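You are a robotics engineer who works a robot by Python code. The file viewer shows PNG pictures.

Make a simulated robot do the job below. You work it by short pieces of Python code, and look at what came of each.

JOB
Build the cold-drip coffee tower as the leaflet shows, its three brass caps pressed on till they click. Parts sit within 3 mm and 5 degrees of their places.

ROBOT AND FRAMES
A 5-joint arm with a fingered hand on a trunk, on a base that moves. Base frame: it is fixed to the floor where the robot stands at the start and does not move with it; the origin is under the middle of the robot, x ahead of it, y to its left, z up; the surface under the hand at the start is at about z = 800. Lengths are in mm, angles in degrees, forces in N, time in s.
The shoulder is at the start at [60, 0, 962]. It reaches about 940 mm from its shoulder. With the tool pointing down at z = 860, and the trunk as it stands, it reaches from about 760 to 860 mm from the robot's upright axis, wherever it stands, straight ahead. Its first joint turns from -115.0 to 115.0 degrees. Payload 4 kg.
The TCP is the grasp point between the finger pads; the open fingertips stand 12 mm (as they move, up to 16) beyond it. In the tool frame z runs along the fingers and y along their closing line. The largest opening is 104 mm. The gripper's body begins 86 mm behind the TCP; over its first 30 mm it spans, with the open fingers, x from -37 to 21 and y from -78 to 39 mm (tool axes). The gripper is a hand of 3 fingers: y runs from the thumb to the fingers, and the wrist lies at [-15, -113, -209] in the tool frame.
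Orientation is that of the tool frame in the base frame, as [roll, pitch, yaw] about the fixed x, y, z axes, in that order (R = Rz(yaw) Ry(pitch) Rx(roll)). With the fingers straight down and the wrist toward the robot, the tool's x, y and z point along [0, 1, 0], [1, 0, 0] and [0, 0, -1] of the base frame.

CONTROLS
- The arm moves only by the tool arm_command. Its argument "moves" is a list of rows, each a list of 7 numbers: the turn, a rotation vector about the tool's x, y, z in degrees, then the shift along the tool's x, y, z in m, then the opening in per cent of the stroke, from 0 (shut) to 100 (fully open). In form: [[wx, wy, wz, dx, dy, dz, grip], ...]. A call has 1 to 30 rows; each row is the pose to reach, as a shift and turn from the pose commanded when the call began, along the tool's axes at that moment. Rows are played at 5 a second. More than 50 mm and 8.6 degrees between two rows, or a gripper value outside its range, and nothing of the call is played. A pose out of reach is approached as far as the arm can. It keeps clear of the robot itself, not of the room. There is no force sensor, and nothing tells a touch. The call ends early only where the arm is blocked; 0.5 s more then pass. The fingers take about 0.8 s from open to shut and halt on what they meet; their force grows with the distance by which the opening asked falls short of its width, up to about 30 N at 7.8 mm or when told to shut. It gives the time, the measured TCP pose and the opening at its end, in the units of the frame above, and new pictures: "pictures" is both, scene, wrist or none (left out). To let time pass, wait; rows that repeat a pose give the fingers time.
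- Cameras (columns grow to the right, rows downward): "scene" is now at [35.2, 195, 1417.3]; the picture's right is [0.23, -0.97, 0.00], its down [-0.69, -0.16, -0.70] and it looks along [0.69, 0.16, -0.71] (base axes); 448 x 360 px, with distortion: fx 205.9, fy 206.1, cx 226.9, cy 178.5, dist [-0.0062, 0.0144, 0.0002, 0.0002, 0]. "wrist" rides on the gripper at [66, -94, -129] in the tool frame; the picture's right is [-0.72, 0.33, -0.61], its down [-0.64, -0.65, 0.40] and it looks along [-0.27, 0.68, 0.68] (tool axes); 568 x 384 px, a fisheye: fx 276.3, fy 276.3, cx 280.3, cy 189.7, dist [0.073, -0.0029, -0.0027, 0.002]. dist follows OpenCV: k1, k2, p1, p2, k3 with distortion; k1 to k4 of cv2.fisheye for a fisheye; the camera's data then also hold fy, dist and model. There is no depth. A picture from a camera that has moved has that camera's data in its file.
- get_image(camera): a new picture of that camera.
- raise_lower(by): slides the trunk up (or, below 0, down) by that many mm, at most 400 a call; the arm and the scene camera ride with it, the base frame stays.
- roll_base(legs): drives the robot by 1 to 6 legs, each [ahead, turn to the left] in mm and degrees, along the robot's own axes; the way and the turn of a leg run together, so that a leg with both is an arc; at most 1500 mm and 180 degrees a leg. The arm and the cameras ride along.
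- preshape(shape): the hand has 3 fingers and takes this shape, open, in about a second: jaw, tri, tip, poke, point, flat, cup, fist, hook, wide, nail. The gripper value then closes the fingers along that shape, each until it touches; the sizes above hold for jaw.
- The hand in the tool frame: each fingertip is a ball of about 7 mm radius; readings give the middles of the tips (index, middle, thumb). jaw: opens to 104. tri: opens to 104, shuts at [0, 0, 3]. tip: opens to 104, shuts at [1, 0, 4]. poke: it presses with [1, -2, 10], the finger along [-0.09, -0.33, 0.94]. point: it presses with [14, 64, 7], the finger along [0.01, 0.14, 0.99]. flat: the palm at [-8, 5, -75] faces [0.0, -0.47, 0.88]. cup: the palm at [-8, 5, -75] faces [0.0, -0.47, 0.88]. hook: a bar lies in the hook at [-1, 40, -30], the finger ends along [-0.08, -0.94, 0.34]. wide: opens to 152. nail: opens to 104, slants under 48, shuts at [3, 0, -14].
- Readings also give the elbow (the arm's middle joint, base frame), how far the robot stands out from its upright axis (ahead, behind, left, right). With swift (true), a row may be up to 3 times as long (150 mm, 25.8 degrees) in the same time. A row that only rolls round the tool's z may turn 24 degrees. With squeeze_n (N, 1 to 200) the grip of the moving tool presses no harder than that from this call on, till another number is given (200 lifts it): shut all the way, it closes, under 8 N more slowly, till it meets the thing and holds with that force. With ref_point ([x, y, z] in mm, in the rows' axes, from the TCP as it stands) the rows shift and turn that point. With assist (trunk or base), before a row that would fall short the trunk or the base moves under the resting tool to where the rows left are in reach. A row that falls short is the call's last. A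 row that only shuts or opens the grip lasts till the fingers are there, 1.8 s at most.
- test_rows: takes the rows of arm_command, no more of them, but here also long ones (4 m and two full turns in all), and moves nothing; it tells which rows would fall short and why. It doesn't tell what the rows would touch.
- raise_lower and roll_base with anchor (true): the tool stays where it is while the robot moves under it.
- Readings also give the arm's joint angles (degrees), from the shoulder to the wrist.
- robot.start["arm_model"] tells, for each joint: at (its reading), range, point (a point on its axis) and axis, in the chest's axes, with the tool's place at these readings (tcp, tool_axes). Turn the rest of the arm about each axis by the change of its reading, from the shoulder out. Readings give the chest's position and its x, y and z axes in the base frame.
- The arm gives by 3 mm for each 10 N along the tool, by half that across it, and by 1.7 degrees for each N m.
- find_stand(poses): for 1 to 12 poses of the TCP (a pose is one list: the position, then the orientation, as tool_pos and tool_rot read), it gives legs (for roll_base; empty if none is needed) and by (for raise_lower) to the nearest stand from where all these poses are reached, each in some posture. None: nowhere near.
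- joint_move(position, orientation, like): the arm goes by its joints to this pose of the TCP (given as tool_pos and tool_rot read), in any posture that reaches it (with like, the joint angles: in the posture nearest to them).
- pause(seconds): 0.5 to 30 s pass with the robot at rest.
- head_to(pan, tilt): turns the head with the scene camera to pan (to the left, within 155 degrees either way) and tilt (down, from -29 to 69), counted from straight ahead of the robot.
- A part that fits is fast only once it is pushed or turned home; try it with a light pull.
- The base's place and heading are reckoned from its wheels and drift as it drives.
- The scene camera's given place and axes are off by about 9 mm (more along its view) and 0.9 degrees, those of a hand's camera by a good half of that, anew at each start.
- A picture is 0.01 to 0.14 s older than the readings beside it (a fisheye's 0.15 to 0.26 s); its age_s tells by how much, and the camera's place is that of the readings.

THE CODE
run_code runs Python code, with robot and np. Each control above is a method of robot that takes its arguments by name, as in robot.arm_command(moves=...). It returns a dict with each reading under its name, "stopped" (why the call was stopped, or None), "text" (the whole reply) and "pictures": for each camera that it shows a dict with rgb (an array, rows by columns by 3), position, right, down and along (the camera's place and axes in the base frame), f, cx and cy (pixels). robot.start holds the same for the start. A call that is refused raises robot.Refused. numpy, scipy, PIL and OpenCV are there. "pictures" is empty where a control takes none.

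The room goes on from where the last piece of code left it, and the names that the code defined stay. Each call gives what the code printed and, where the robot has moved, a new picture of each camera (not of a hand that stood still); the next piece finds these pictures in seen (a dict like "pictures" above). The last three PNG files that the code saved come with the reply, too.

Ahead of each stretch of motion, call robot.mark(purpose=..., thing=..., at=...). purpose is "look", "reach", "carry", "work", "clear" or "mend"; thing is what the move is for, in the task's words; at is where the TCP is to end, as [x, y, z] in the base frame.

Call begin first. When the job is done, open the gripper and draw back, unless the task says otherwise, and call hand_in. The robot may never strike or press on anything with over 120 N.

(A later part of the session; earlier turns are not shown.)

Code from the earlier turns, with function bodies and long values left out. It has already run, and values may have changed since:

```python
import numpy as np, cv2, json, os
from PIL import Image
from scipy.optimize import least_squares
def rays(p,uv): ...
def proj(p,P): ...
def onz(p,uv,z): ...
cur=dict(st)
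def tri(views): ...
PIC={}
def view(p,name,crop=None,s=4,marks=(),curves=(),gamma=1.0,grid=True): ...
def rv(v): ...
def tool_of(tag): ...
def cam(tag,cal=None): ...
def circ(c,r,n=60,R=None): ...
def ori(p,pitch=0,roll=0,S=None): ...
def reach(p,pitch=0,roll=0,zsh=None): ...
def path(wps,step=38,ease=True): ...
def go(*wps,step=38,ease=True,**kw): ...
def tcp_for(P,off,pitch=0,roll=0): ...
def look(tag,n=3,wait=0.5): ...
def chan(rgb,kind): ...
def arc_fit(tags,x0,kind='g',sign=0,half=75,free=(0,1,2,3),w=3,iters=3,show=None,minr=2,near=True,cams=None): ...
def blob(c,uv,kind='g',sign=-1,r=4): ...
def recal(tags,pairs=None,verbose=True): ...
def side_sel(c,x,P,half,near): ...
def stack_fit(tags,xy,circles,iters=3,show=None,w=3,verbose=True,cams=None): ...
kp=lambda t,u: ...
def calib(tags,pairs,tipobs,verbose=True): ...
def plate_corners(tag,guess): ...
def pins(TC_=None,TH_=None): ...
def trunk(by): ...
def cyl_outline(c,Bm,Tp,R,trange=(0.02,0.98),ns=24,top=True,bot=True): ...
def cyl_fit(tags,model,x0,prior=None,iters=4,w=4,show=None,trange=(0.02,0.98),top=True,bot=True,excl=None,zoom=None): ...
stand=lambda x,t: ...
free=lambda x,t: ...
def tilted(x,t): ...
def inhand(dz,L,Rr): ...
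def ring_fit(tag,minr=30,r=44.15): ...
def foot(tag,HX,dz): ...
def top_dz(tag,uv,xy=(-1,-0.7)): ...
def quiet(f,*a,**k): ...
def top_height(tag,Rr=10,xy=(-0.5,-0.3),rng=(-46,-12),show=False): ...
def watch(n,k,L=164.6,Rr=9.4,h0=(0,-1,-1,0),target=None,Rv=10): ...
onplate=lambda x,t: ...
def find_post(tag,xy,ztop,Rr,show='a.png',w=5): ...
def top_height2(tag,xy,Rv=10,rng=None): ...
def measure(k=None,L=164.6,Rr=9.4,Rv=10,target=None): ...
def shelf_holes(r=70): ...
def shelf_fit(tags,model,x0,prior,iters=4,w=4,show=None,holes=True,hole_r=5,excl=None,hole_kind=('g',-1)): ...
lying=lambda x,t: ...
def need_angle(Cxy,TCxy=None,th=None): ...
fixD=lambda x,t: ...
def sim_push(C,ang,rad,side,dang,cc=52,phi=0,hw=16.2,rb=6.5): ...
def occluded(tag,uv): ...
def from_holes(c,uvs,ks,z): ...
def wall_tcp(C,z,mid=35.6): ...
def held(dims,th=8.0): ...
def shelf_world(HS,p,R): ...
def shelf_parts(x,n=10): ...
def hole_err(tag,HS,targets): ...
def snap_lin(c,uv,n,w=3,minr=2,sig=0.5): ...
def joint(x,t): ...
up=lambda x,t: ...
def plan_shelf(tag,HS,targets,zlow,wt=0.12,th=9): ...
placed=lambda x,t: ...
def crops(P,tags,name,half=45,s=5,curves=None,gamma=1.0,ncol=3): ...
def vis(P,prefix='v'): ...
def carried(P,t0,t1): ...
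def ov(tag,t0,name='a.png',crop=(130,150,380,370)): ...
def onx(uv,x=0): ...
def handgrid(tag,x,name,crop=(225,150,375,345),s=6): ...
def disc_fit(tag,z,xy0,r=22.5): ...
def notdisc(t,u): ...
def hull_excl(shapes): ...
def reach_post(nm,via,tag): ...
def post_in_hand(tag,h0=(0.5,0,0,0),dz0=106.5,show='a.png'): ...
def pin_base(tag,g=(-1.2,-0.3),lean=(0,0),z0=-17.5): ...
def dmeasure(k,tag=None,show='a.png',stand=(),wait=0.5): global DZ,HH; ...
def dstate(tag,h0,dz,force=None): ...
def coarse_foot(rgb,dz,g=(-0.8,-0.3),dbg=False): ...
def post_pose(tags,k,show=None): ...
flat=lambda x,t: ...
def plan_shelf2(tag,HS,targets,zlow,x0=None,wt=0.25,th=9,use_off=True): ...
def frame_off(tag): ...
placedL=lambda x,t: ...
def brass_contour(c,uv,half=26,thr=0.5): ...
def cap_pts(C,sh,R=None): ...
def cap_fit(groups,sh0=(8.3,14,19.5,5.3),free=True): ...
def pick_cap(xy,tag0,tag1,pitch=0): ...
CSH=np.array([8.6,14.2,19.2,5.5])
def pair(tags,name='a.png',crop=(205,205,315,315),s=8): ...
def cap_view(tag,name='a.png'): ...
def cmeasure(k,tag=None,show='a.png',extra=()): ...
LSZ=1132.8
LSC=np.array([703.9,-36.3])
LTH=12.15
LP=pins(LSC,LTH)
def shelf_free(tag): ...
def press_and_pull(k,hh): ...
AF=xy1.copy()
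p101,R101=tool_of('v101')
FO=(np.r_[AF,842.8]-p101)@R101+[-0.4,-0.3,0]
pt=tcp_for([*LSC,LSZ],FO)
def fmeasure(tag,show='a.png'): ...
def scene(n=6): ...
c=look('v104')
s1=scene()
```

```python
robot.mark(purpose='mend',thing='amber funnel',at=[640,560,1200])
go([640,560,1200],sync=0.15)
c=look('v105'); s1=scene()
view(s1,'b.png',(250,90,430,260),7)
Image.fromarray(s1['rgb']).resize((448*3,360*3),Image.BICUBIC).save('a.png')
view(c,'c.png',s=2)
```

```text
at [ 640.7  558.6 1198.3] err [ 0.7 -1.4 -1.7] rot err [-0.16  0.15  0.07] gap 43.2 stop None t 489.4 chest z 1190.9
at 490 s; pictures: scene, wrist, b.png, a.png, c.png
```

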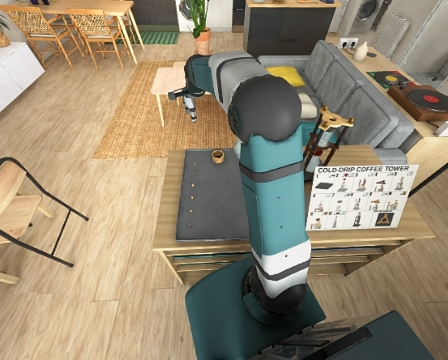

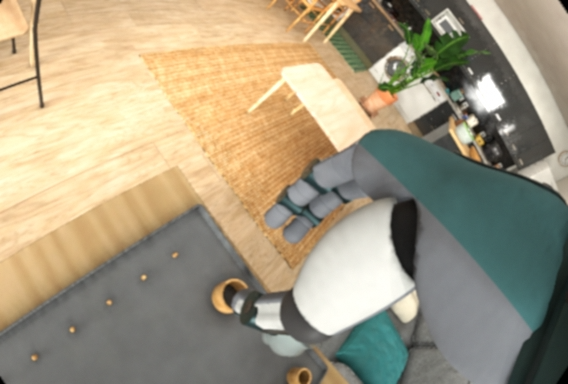

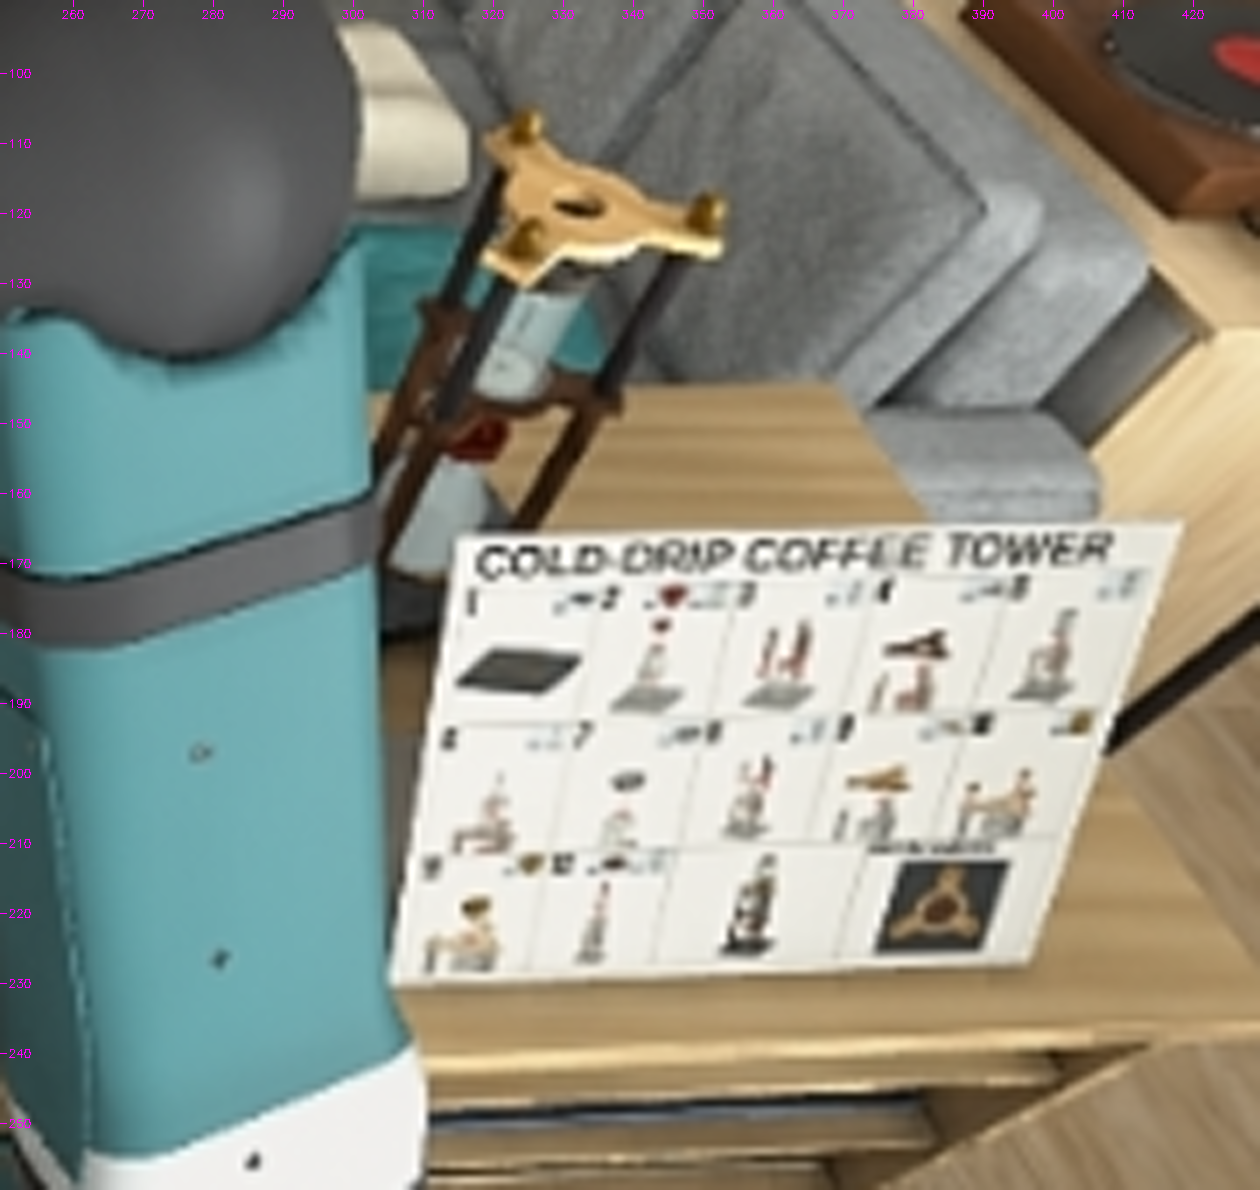

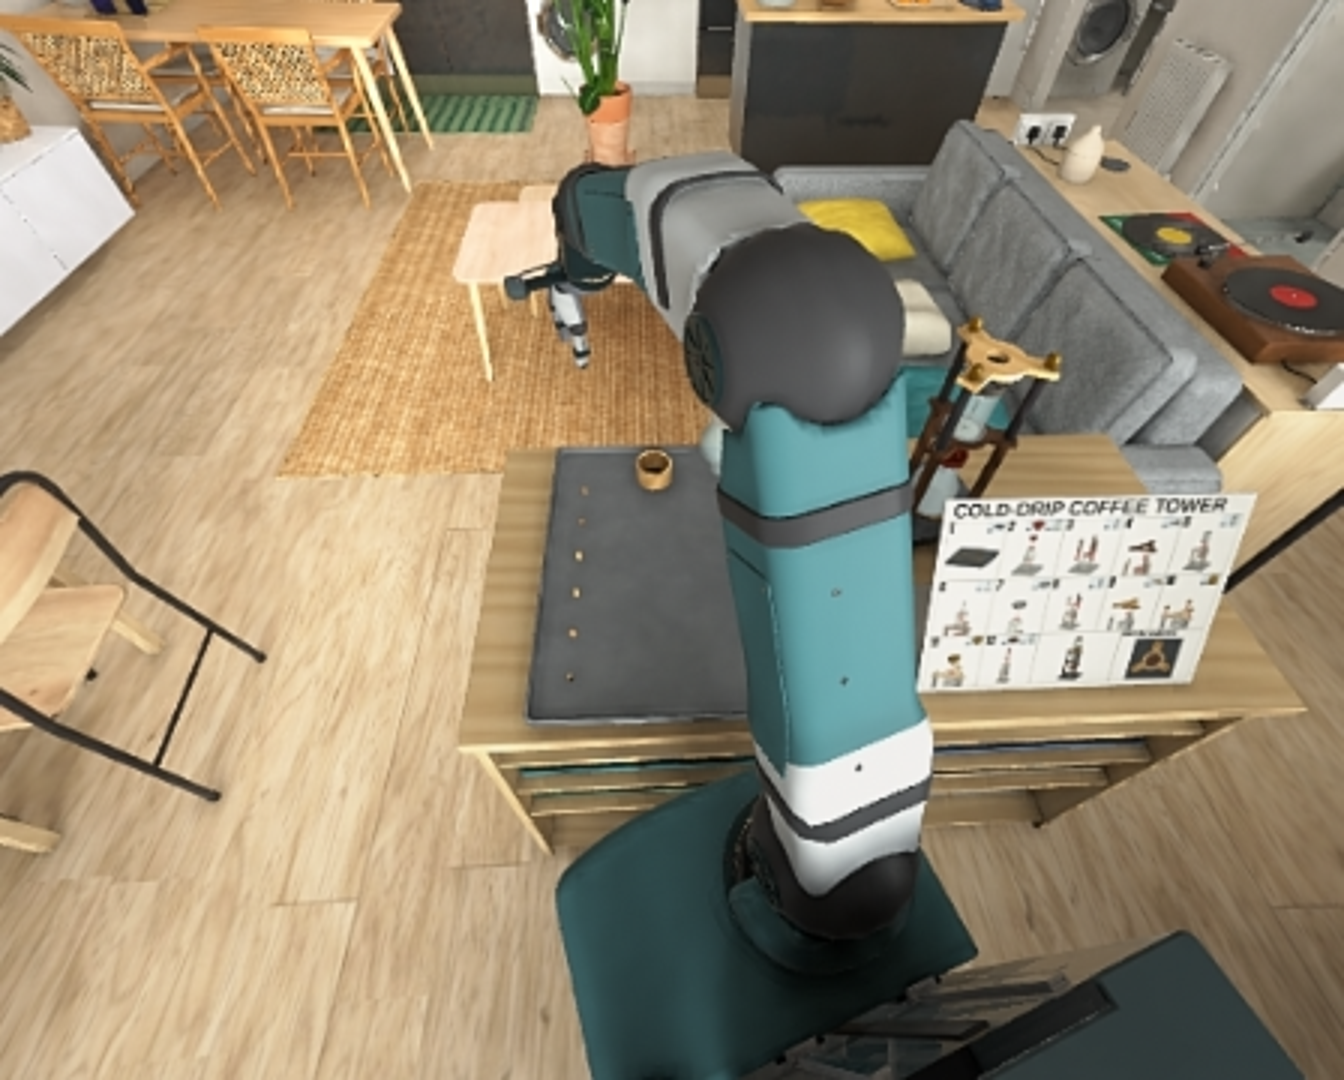

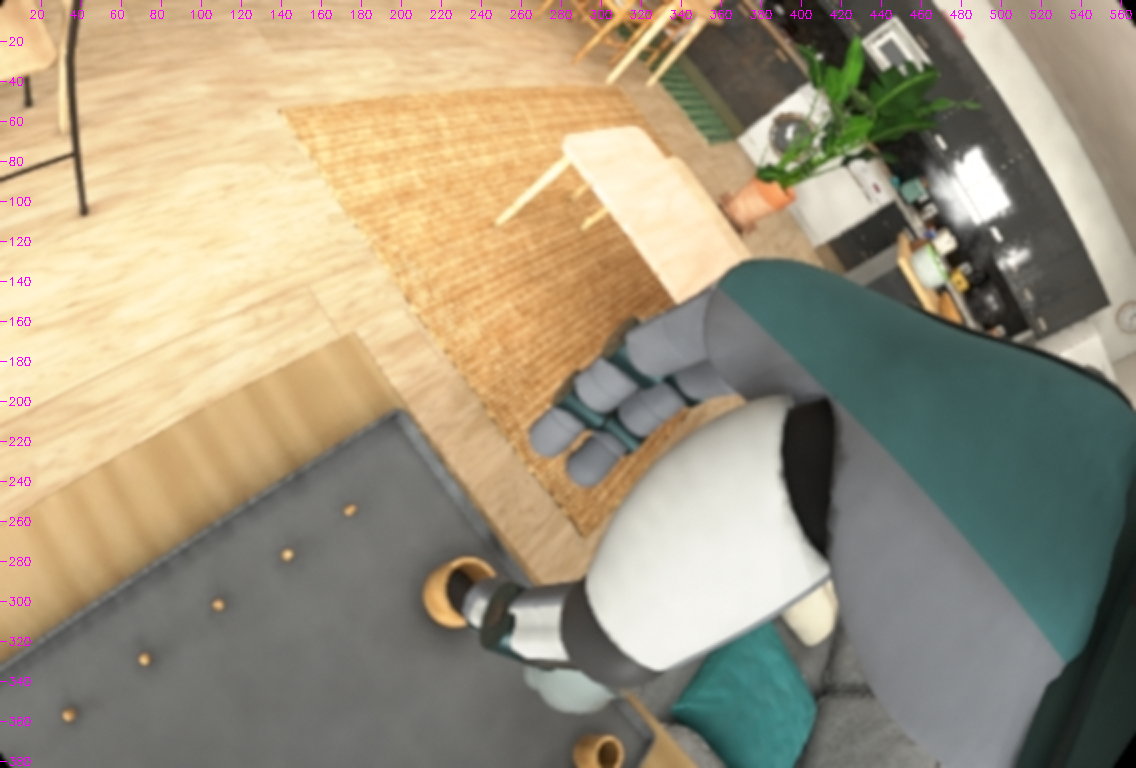

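```python
robot.mark(purpose='mend',thing='amber funnel',at=[540,-200,1200])
wps=[dict(p=[580,200,1215]),dict(p=[540,-200,1205],pitch=-5)]
S=path(wps); print(max(reach(s[:3],s[3]) for s in S))
go(*wps,sync=0.15)
c=look('v106'); view(c,'c.png',s=2)
s1=scene(); Image.fromarray(s1['rgb']).resize((448*3,360*3),Image.BICUBIC).save('a.png')
```

```text
665.0945794211225
at [ 540.3 -200.  1204.3] err [ 0.3  0.  -0.7] rot err [ 0.21 -0.09 -0.23] gap 43.2 stop None t 494.8 chest z 1190.9
at 495 s; pictures: scene, wrist, c.png, a.png
```

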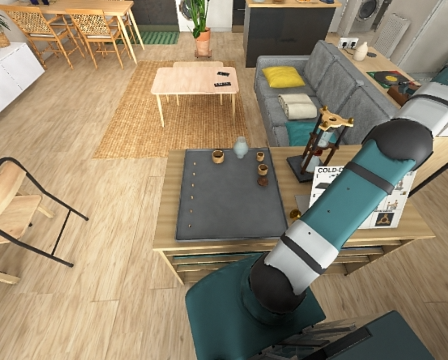

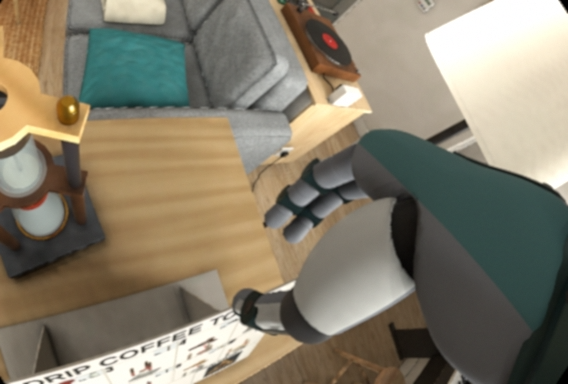

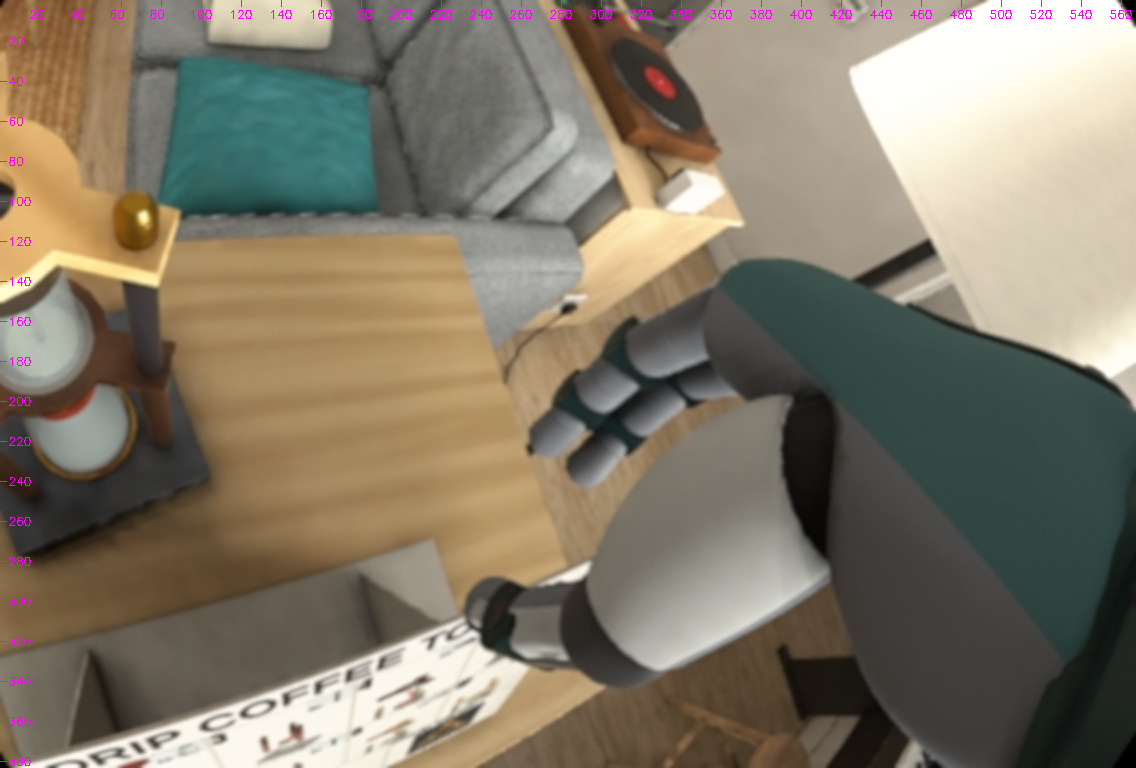

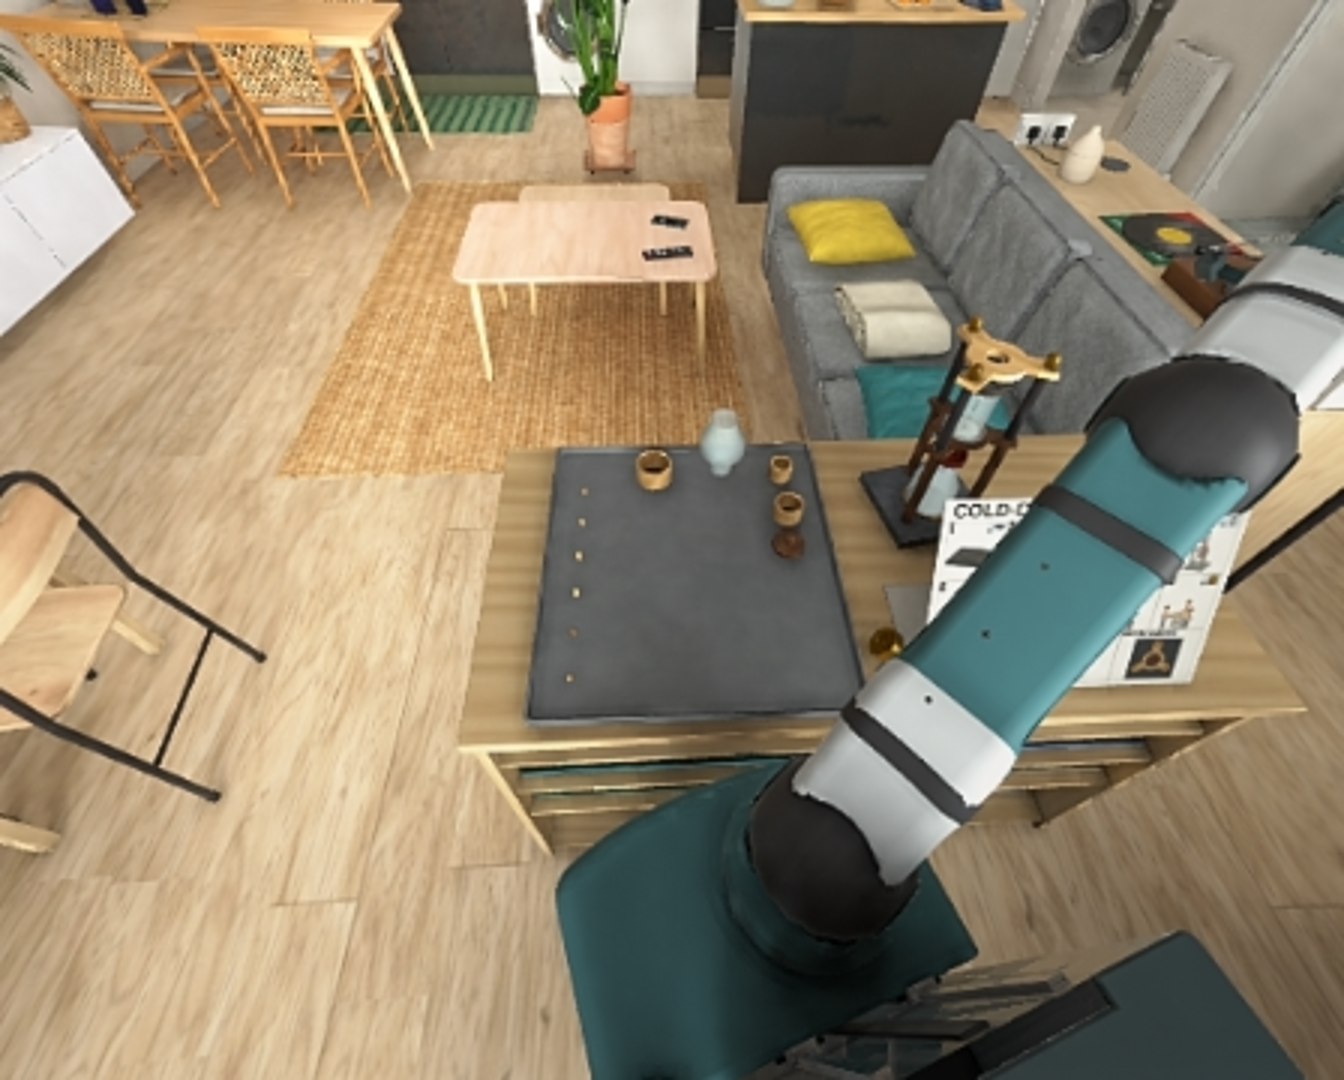

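```python
s1=scene(12); view(s1,'a.png',(270,185,330,245),16,gamma=0.7)
# local calibration of the head camera from known points
known=[([204.8,223.8],[374.6,520.8,818]),([234.8,195.6],[521.4,380,817.6]),([236.5,217.7],[461.5+70.1*np.cos(np.radians(150.83)),344.3+70.1*np.sin(np.radians(150.83)),817.6]),([257.8,205.7],[461.5+70.1*np.cos(np.radians(270.83)),344.3+70.1*np.sin(np.radians(270.83)),817.6]),([217.5,154],[781.7,465,848.4]),([206.8,164.3],[732.2,523.8,818]),([204.8,152],[828.6,539.2,818]),([260.2,152.7],[784.2,225.4,858.8]),([333,119.3],[704,-35.5,1133]),([350.5,119.8],[682.5,-102.7,1144]),([324.8,107.8],[772.4,-21.3,1144])]
def scal(x,s):
    Q=rv(x[3:]); d=dict(s); d.update(position=s['position']+x[:3],right=Q@s['right'],down=Q@s['down'],along=Q@s['along']); return d
f=lambda x:np.r_[np.concatenate([proj(scal(x,s1),np.array([P],float))[0]-np.array(u) for u,P in known])/0.4,x[:3]/25,x[3:]/1.5]
sx=least_squares(f,np.zeros(6)); print(sx.x,np.abs(sx.fun[:-6]).max()*0.4); SX=sx.x
sc=scal(SX,s1); print(onz(sc,[[295,214]],822),onz(sc,[[294.5,195.5]],803))
```

```text
[-28.5    0.62  13.07  -1.63  -1.16  -0.37] 0.6723734655085991
[[414.97 108.53 822.  ]] [[530.52  77.9  803.  ]]
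at 495 s; pictures: a.png
```

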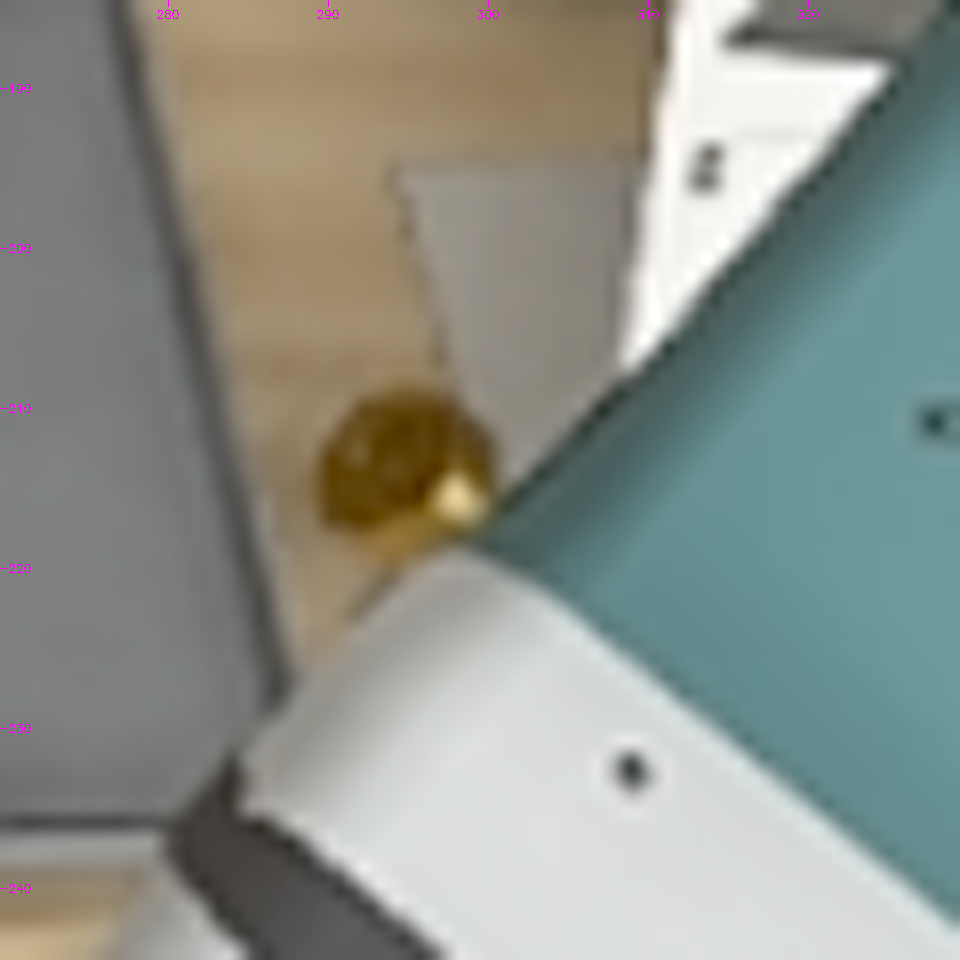

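```python
for z in (800,803): print(z,onz(sc,[[305.5,230],[396.5,227],[294.3,195],[285.5,220],[279.5,237]],z).round(1).tolist())
TR=tri([(sc,[418.5,164]),(cam('v106'),[294.5,280.5])]); print('top right',TR)
print('top left',onz(sc,[[315,166]],TR[2]))
c=cam('v106'); print('stand far right',onz(c,[[216.5,270]],803),onz(cam('w176'),[[105,374],[313,355]],803))
print('table edge',tri([(sc,[369.5,144.5]),(c,[227.5,117.5])]))
```

```text
800 [[346.0, 71.1, 800.0], [355.5, -352.5, 800.0], [535.6, 76.9, 800.0], [396.6, 151.1, 800.0], [315.1, 194.7, 800.0]]
803 [[344.6, 72.4, 803.0], [354.1, -349.6, 803.0], [533.6, 78.2, 803.0], [395.0, 152.2, 803.0], [313.8, 195.6, 803.0]]
top right [ 496.03 -326.91 1067.95]
top left [[ 487.7    82.77 1067.95]]
stand far right [[ 538.87 -340.14  803.  ]] [[ 532.22   78.63  803.  ]
 [ 538.29 -342.15  803.  ]]
table edge [ 881.92 -457.96  832.75]
at 495 s; pictures: none, as the robot has not moved
```

```python
robot.mark(purpose='mend',thing='amber funnel',at=[450,175,950])
wps=[dict(p=[530,130,1200],pitch=0),dict(p=[480,195,1080],g=70),dict(p=[450,175,950])]
S=path(wps); print(min(reach(s[:3],s[3]) for s in S))
go(*wps,sync=0.15)
c=look('v107'); view(c,'c.png',s=2,curves=[proj(c,circ([413,108,825],26))])
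```

```text
308.53292609125504
at [450.3 174.2 949.4] err [ 0.3 -0.8 -0.6] rot err [-0.09  0.04  0.23] gap 72.2 stop None t 499.6 chest z 1190.9
at 500 s; pictures: scene, wrist, c.png
```

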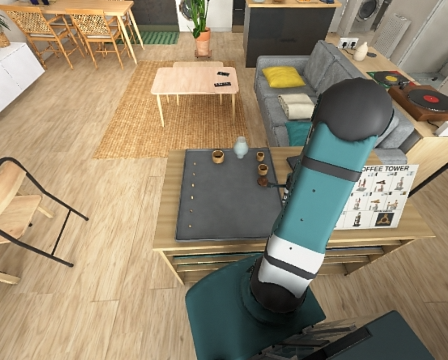

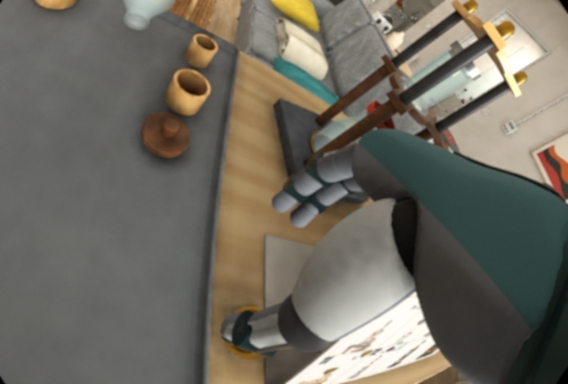

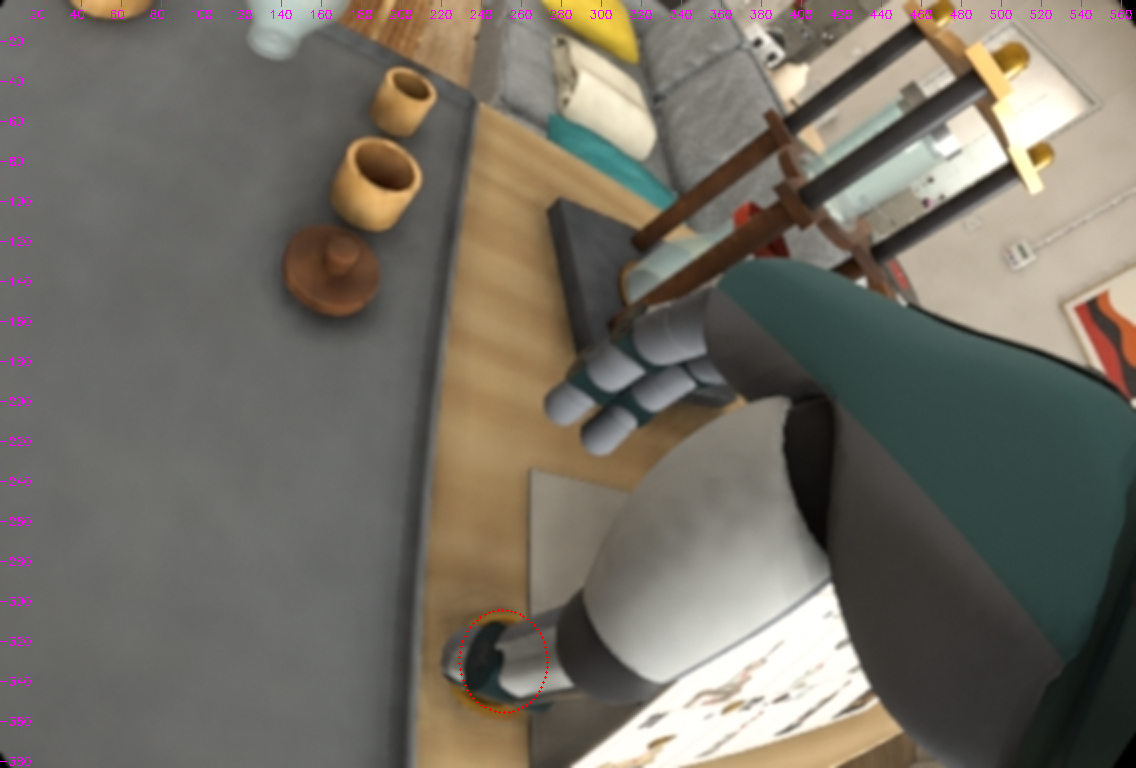

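```python
go(dict(p=[430,150,935],g=20),sync=0.15)
c=look('v108'); view(c,'c.png',(150,220,350,384),6,gamma=0.7,curves=[proj(c,circ([413,108,825],26))])
```

```text
at [430.1 151.1 936.2] err [0.1 1.1 1.2] rot err [ 0.04 -0.14  0.13] gap 27.1 stop None t 501.1 chest z 1190.9
at 502 s; pictures: scene, wrist, c.png
```

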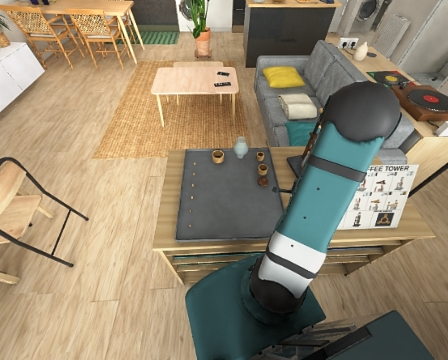

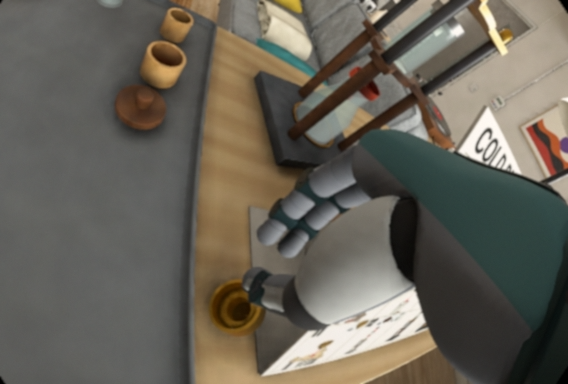

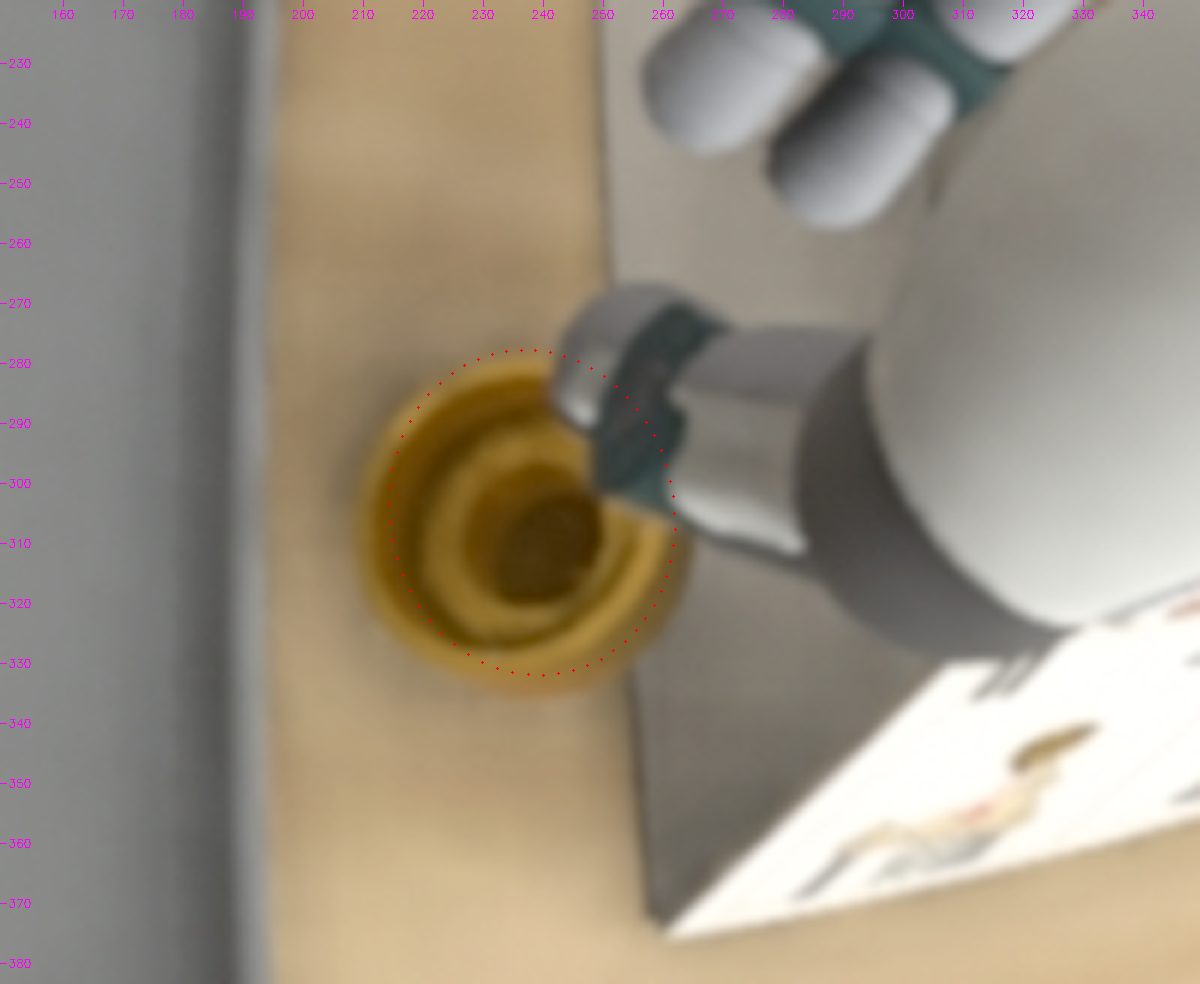

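```python
xy,cs=stack_fit(['v100','v12','v10','v5'],AF,[dict(z=858.8,r=25.9,near=False,half=80,kind='y',sign=1,fz=False),dict(z=845,r=13,near=False,half=80,kind='g',sign=-1)],w=3,show='b.png')
view(cam('v108'),'a.png',(200,270,275,345),14,gamma=0.6)
```

```text
xy [783.98 225.4 ] [(858.8, 25.7), (846.3, 12.2)] rms 0.26 [(0, 'v100', 32), (0, 'v12', 32), (0, 'v10', 32), (0, 'v5', 32), (1, 'v100', 32), (1, 'v12', 32), (1, 'v10', 32), (1, 'v5', 32)]
at 502 s; pictures: b.png, a.png
```

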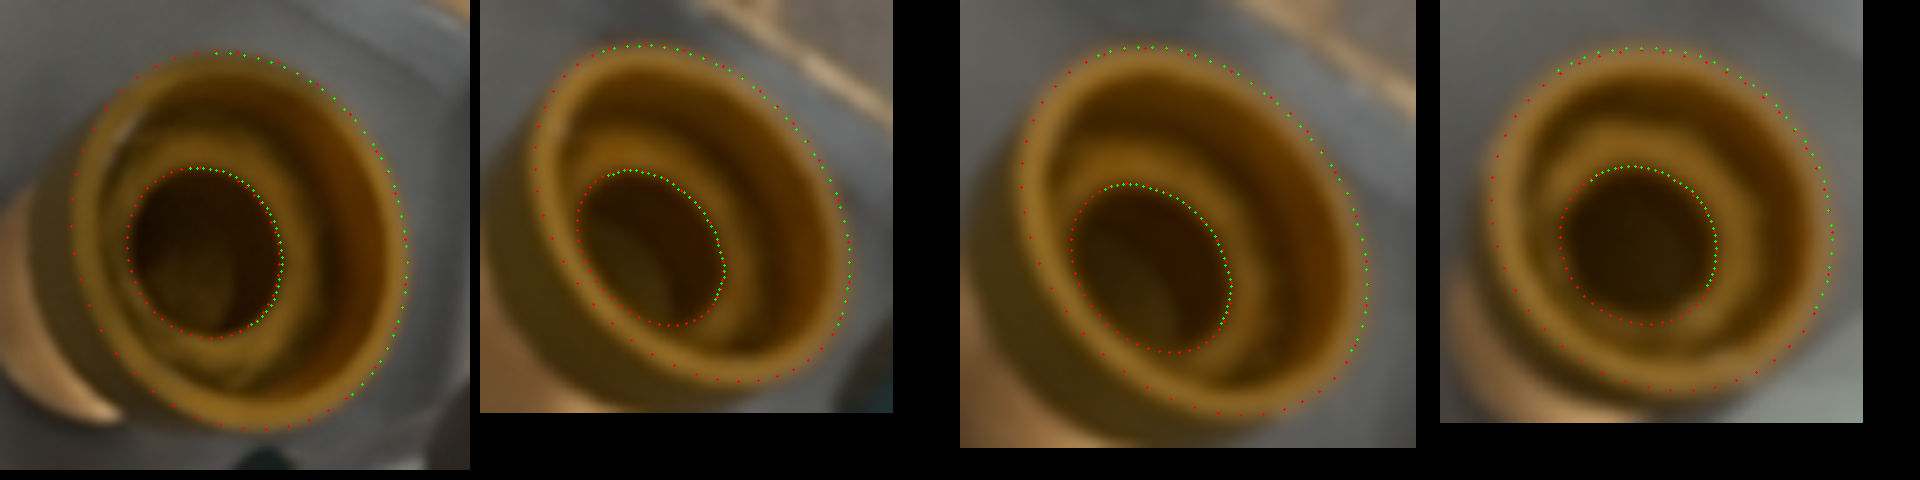

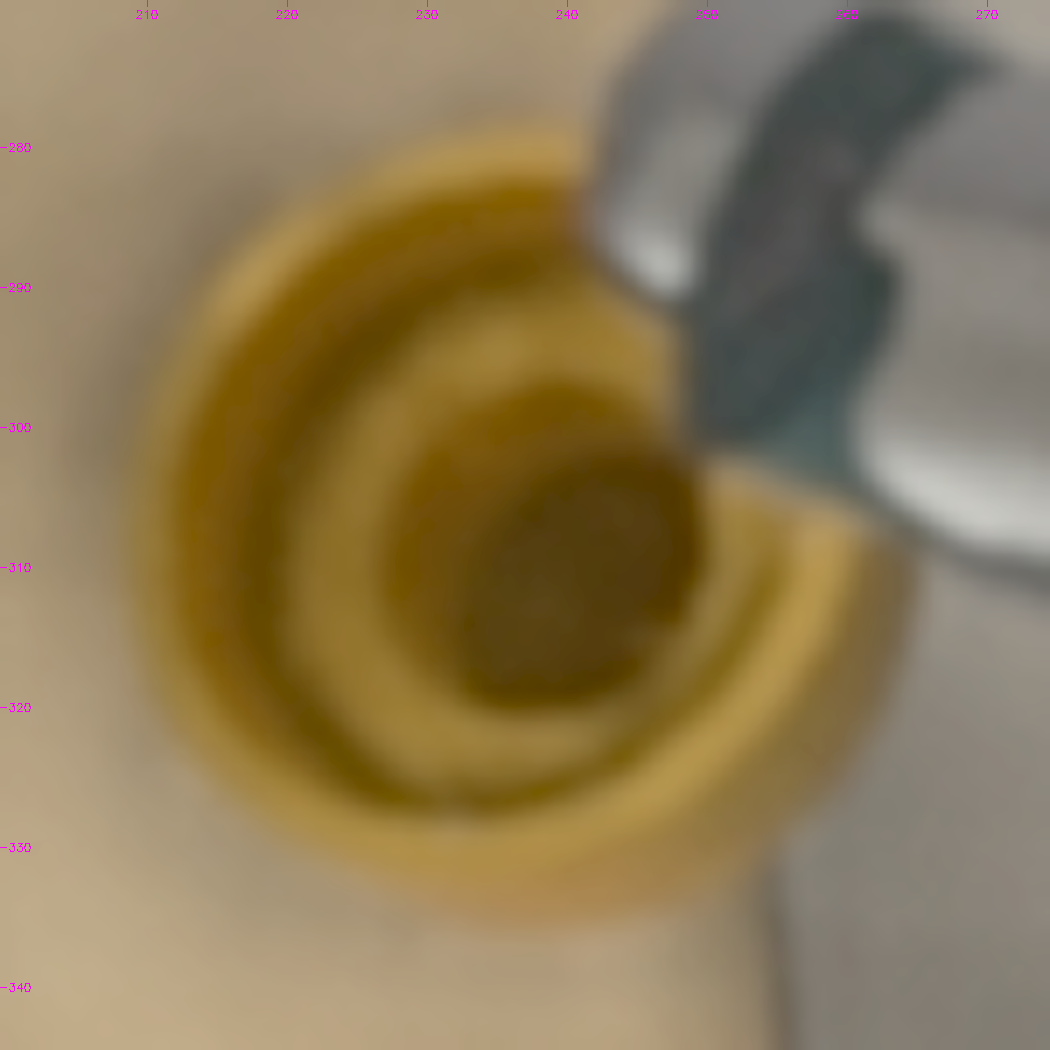

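```python
def axisR(a):
    a=a/np.linalg.norm(a); v=np.cross([0,0,1.],a); s=np.linalg.norm(v); return np.eye(3) if s<1e-9 else rv(v/s*np.degrees(np.arctan2(s,a[2])))
def fun_axis(x): return np.array([np.sin(np.radians(x[3]))*np.cos(np.radians(x[4])),np.sin(np.radians(x[3]))*np.sin(np.radians(x[4])),np.cos(np.radians(x[3]))])
def circ_res(c,uv,C,a,r):
    d=rays(c,np.array(uv,float)); t=((C-c['position'])@a)/(d@a); P=c['position']+d*t[:,None]; return np.linalg.norm(P-C,axis=1)-r
c=cam('v108')
pts={(0,22.3):[(237,282.2),(230,283),(223,286.2),(217,292),(213.2,299),(211.7,307),(213,315),(217,321.8),(224,326.7),(232,328.3),(240,326.5),(247,322.7),(252.5,317),(255.5,311)],
 (0,25.8):[(236,278.3),(227,280.5),(219,285),(212.5,292),(209,300),(208.3,308),(210,317),(214,324)],
 (12.5,12.2):[(240,296.5),(234,298),(229,303),(226.6,310),(228.5,316),(233,320),(239,320.5),(245,318),(249,312.5),(250,306)],
 (16,25.6):[(265,310),(263.3,319),(258.5,327),(252,332.3),(244,335.2)]}
def f(x):
    a=fun_axis(x); return np.concatenate([circ_res(c,uv,x[:3]-dep*a,a,r) for (dep,r),uv in pts.items()])
s=least_squares(f,[415,115,835,45,80]); FX=s.x; a=fun_axis(FX); print(FX,np.sqrt(np.mean(s.fun**2)),np.sqrt(np.diag(np.linalg.inv(s.jac.T@s.jac)))*0.4)
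Ra=axisR(a); low=circ(FX[:3]-16*a,25.7,R=Ra)[:,2].min(); print('axis',a,'lowest band point',low,'tip if 30 long',FX[:3]-46*a)
def fun_curves(C,Ra): a=Ra[:,2]; return [circ(C,25.8,R=Ra),circ(C,22.3,R=Ra),circ(C-12.5*a,12.2,30,R=Ra),circ(C-16*a,25.7,R=Ra)]
A=view(c,None,(200,270,275,345),9,gamma=0.6,curves=[proj(c,q) for q in fun_curves(FX[:3],Ra)])
c7=cam('v107'); B=view(c7,None,(212,292,287,367),9,gamma=0.6,curves=[proj(c7,q) for q in fun_curves(FX[:3],Ra)])
Cc=view(sc,None,(280,200,310,230),22,gamma=0.6,curves=[proj(sc,q) for q in fun_curves(FX[:3],Ra)[::3]]); Cp=np.zeros((675,660,3),np.uint8); Cp[:660]=Cc
Image.fromarray(np.hstack([A,B,Cp])[:,:1990]).save('a.png')
```

```text
[412.36 118.2  832.93  50.54  71.87] 0.3297663506815154 [0.13 0.49 0.88 0.78 1.16]
axis [0.24 0.73 0.64] lowest band point 802.9225283452618 tip if 30 long [401.31  84.44 803.7 ]
at 502 s; pictures: a.png
```

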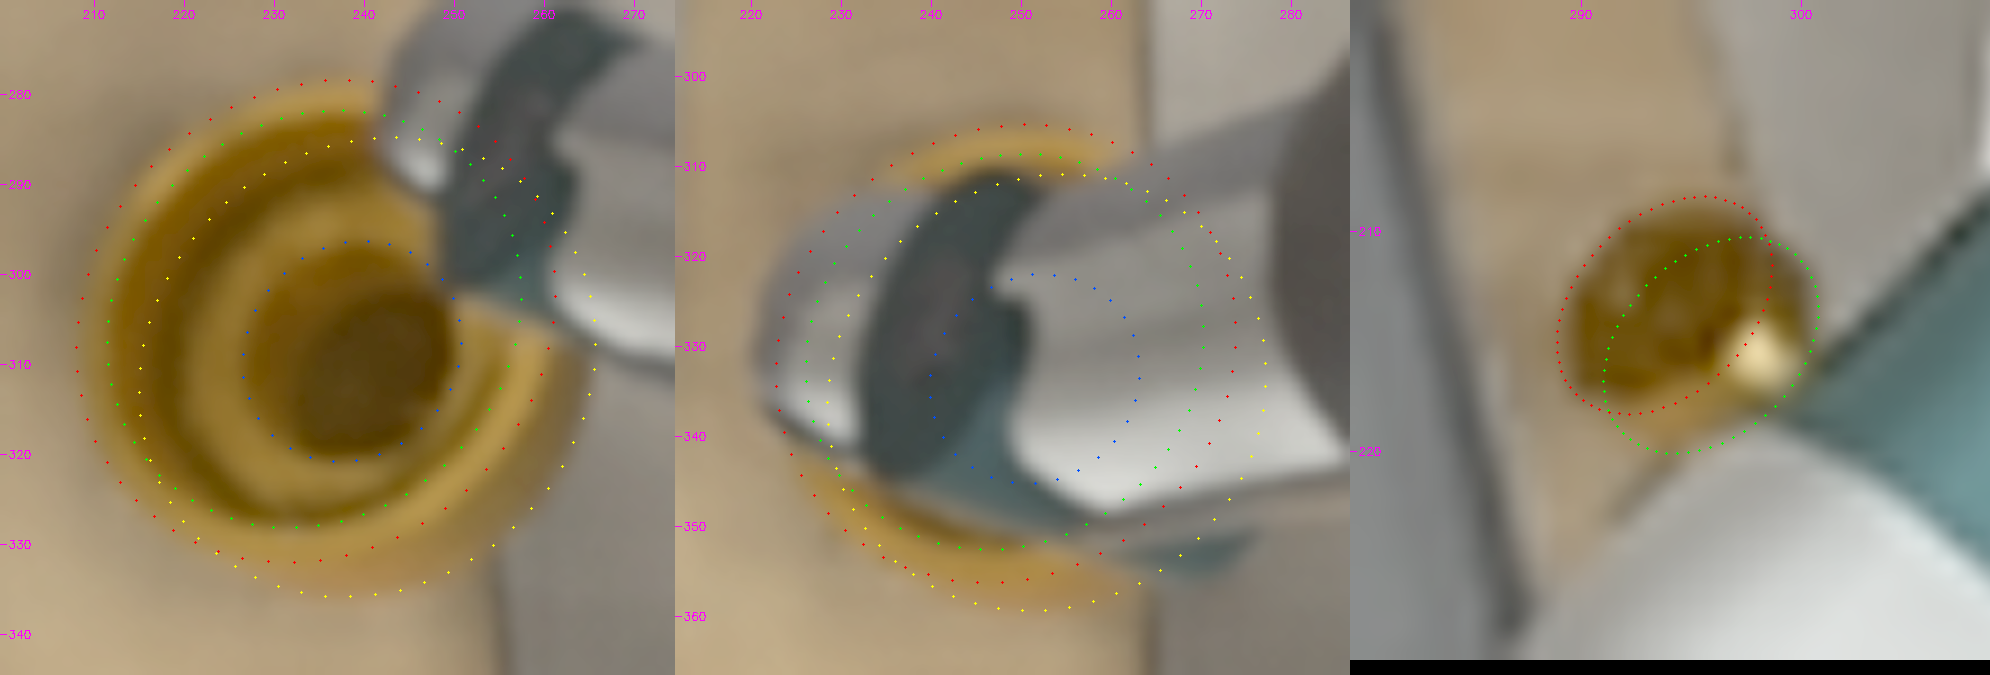

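```python
FC=FX[:3].copy(); FA=fun_axis(FX)
def hand_model(g):
    yf=7+g*0.52; yt=-8-g*0.52; S=[]
    def seg(a,b,ra,rb,n=4): 
        for t in np.linspace(0,1,n): S.append((*(np.array(a)*(1-t)+np.array(b)*t),ra*(1-t)+rb*t))
    for x in (6,-11):
        ydip=yf+15-0.14*g; ypip=min(yf+29-0.33*g,62)
        seg((x,yf,3.8),(x,ydip,-9),7,8); seg((x,ydip,-9),(x,ypip,-32),8,9); seg((x,ypip,-32),(x,32,-78),9,11)
    seg((0,yt,3.2),(0,yt-10,-12),7,9); seg((0,yt-10,-12),(0,-33,-52),9,17); seg((0,-33,-52),(0,-20,-85),17,20)
    for x in (-25,9):
        for (y,z) in [(27,-90),(0,-95),(-35,-100),(-66,-116),(15,-118),(-20,-140),(-80,-150)]: S.append((x,y,z,13))
    seg((62,-80,-127),(10,-70,-150),20,15); seg((-8,-60,-140),(-15,-113,-209),35,45)
    return np.array(S)
LB0=np.array([345,74,803.]); LB1=np.array([488,82,1068.])
def dist_leaflet(P):
    e1=(LB1-LB0)/np.linalg.norm(LB1-LB0); L=np.linalg.norm(LB1-LB0); e2=np.array([0.02,-1,0]); e2-=e1*(e2@e1); e2/=np.linalg.norm(e2); q=P-LB0
    s=np.clip(q@e1,0,L); t=np.clip(q@e2,0,420); return np.linalg.norm(q-s[:,None]*e1-t[:,None]*e2,axis=1)
def clearance(p,R,g):
    H=hand_model(g); P=p+H[:,:3]@R.T; r=H[:,3]
    tray=np.hypot(np.maximum(0,150-P[:,1]),np.maximum(0,P[:,2]-820))
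    q=P-FC; ax=q@FA; rad=np.linalg.norm(q-ax[:,None]*FA,axis=1); fun=np.hypot(np.maximum(0,rad-25.8),np.maximum(0,np.maximum(ax,-16-ax)))
    return dict(table=(P[:,2]-r-804).min().round(1),leaf=(dist_leaflet(P)-r).min().round(1),tray=(tray-r).min().round(1),funnel=(fun-r).min().round(1))
def solve_place(at,P,off):
    def f(x):
        p=tcp_for(P,off,x[0],x[1]); return (ori(p,x[0],x[1])@at)[:2]
    best=min((least_squares(f,[10,r0]) for r0 in (-50,50)),key=lambda s:s.cost*1e6+abs(s.x[1])+1e3*((ori(P,*s.x)@at)[2]<0)); return best.x
for roll in (-70,-60,-50,-40,-30,-20,-10,0,10,20):
    def f(x):
        p=tcp_for(FC-8*FA,[-2,0,3.6],x[0],roll); return [ori(p,x[0],roll)[:,1]@FA]
    s=least_squares(f,[0.]); pt_=s.x[0]; p=tcp_for(FC-8*FA,[-2,0,3.6],pt_,roll); R=ori(p,pt_,roll); at=R.T@FA
    pl=solve_place(at,np.r_[LSC,LSZ+8],[-2,0,3.6]); pp=tcp_for(np.r_[LSC,LSZ+8],[-2,0,3.6],*pl)
    print(roll,'pitch %.1f'%pt_,'res %.2f'%s.fun[0],'beta %.1f'%np.degrees(np.arctan2(at[0],-at[2])),'y',R[:,1].round(2),'reach %.0f'%reach(p,pt_,roll),clearance(p,R,68),'place',pl.round(1),'%.0f'%reach(pp,*pl))
```

```text
-70 pitch -49.3 res 0.14 beta 31.2 y [ 0.48  0.6  -0.65] reach 507 {'table': np.float64(-12.5), 'leaf': np.float64(-20.9), 'tray': np.float64(-8.7), 'funnel': np.float64(9.3)} place [16.7 39.5] 572
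-60 pitch -57.7 res 0.05 beta 43.8 y [ 0.48  0.53 -0.7 ] reach 547 {'table': np.float64(-15.9), 'leaf': np.float64(-2.1), 'tray': np.float64(-9.0), 'funnel': np.float64(9.6)} place [20.1 55.4] 554
-50 pitch -37.1 res 0.00 beta 37.3 y [ 0.75  0.28 -0.6 ] reach 466 {'table': np.float64(-8.9), 'leaf': np.float64(-2.7), 'tray': np.float64(2.3), 'funnel': np.float64(10.1)} place [13.6 51.7] 577
-40 pitch -21.1 res 0.00 beta 34.7 y [ 0.91  0.06 -0.41] reach 404 {'table': np.float64(-2.2), 'leaf': np.float64(19.5), 'tray': np.float64(14.8), 'funnel': np.float64(10.1)} place [11.9 49. ] 584
-30 pitch -10.0 res 0.00 beta 35.9 y [ 0.97 -0.12 -0.22] reach 366 {'table': np.float64(5.4), 'leaf': np.float64(24.1), 'tray': np.float64(26.1), 'funnel': np.float64(10.1)} place [12.7 50.2] 580
-20 pitch -0.2 res 0.00 beta 38.7 y [ 0.96 -0.29 -0.03] reach 338 {'table': np.float64(13.6), 'leaf': np.float64(17.9), 'tray': np.float64(18.1), 'funnel': np.float64(10.0)} place [14.4 53.1] 573
-10 pitch 9.2 res 0.00 beta 42.7 y [ 0.89 -0.42  0.15] reach 319 {'table': np.float64(10.5), 'leaf': np.float64(6.9), 'tray': np.float64(8.2), 'funnel': np.float64(10.0)} place [17.1 56.9] 563
0 pitch 18.7 res -0.00 beta 47.9 y [ 0.78 -0.53  0.32] reach 310 {'table': np.float64(3.3), 'leaf': np.float64(10.8), 'tray': np.float64(-1.8), 'funnel': np.float64(9.9)} place [20.6 61.4] 550
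10 pitch 28.9 res -0.00 beta 54.2 y [ 0.63 -0.62  0.47] reach 315 {'table': np.float64(-2.9), 'leaf': np.float64(7.9), 'tray': np.float64(-8.7), 'funnel': np.float64(9.8)} place [25.2 66.6] 536
20 pitch 40.1 res -0.00 beta 62.2 y [ 0.45 -0.66  0.6 ] reach 337 {'table': np.float64(-8.1), 'leaf': np.float64(1.9), 'tray': np.float64(-9.8), 'funnel': np.float64(9.7)} place [31.1 72.4] 521
at 502 s; pictures: none, as the robot has not moved
```

```python
import inspect
print(cur.keys() if hasattr(cur,'keys') else cur)
print({k:cur[k] for k in cur if k not in ('text','pictures')})
print(list(PIC.keys())[-12:])
S0=scene(4)
view(S0,'a.png',None,3)
c=cam(list(k for k in PIC if k.startswith('v'))[-1])
view(c,'b.png',None,2.5,curves=[proj(c,q) for q in fun_curves(FC,axisR(FA))])
```

```text
dict_keys(['stopped', 'text', 'time_s', 'tool_pos', 'tool_rot', 'finger_gap', 'shape', 'fingertips', 'joint angles', 'elbow', 'trunk travel left (down, up)', 'robot x, y, heading', 'stands out', 'chest position', 'chest axes', 'head pan, tilt', 'pictures'])
{'stopped': None, 'time_s': 501.8, 'tool_pos': [429.9, 150.8, 936.3], 'tool_rot': [179.9, 0.0, 61.4], 'finger_gap': 20.6, 'shape': 'jaw', 'fingertips': [[5.8, 15.3, 4.0], [-11.0, 17.8, 4.3], [0.5, -16.0, 1.6]], 'joint angles': [47.5, 25.9, 0.0, 140.9, 0.0, -23.9, 0.1], 'elbow': [217.7, 246.4, 1480.3], 'trunk travel left (down, up)': [-705.0, 285.0], 'robot x, y, heading': [1.7, 315.1, 18.6], 'stands out': [392.0, 286.0, 326.0, 349.0], 'chest position': [4.0, 315.5, 1190.9], 'chest axes': [[0.9461, 0.3238, 0.0], [-0.3238, 0.9461, 0.0], [0.0, 0.0, 1.0]], 'head pan, tilt': [-20.1, 52.0]}
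['w178', 'w179', 'v99', 'v100', 'v101', 'v102', 'v103', 'v104', 'v105', 'v106', 'v107', 'v108']
at 502 s; pictures: a.png, b.png
```

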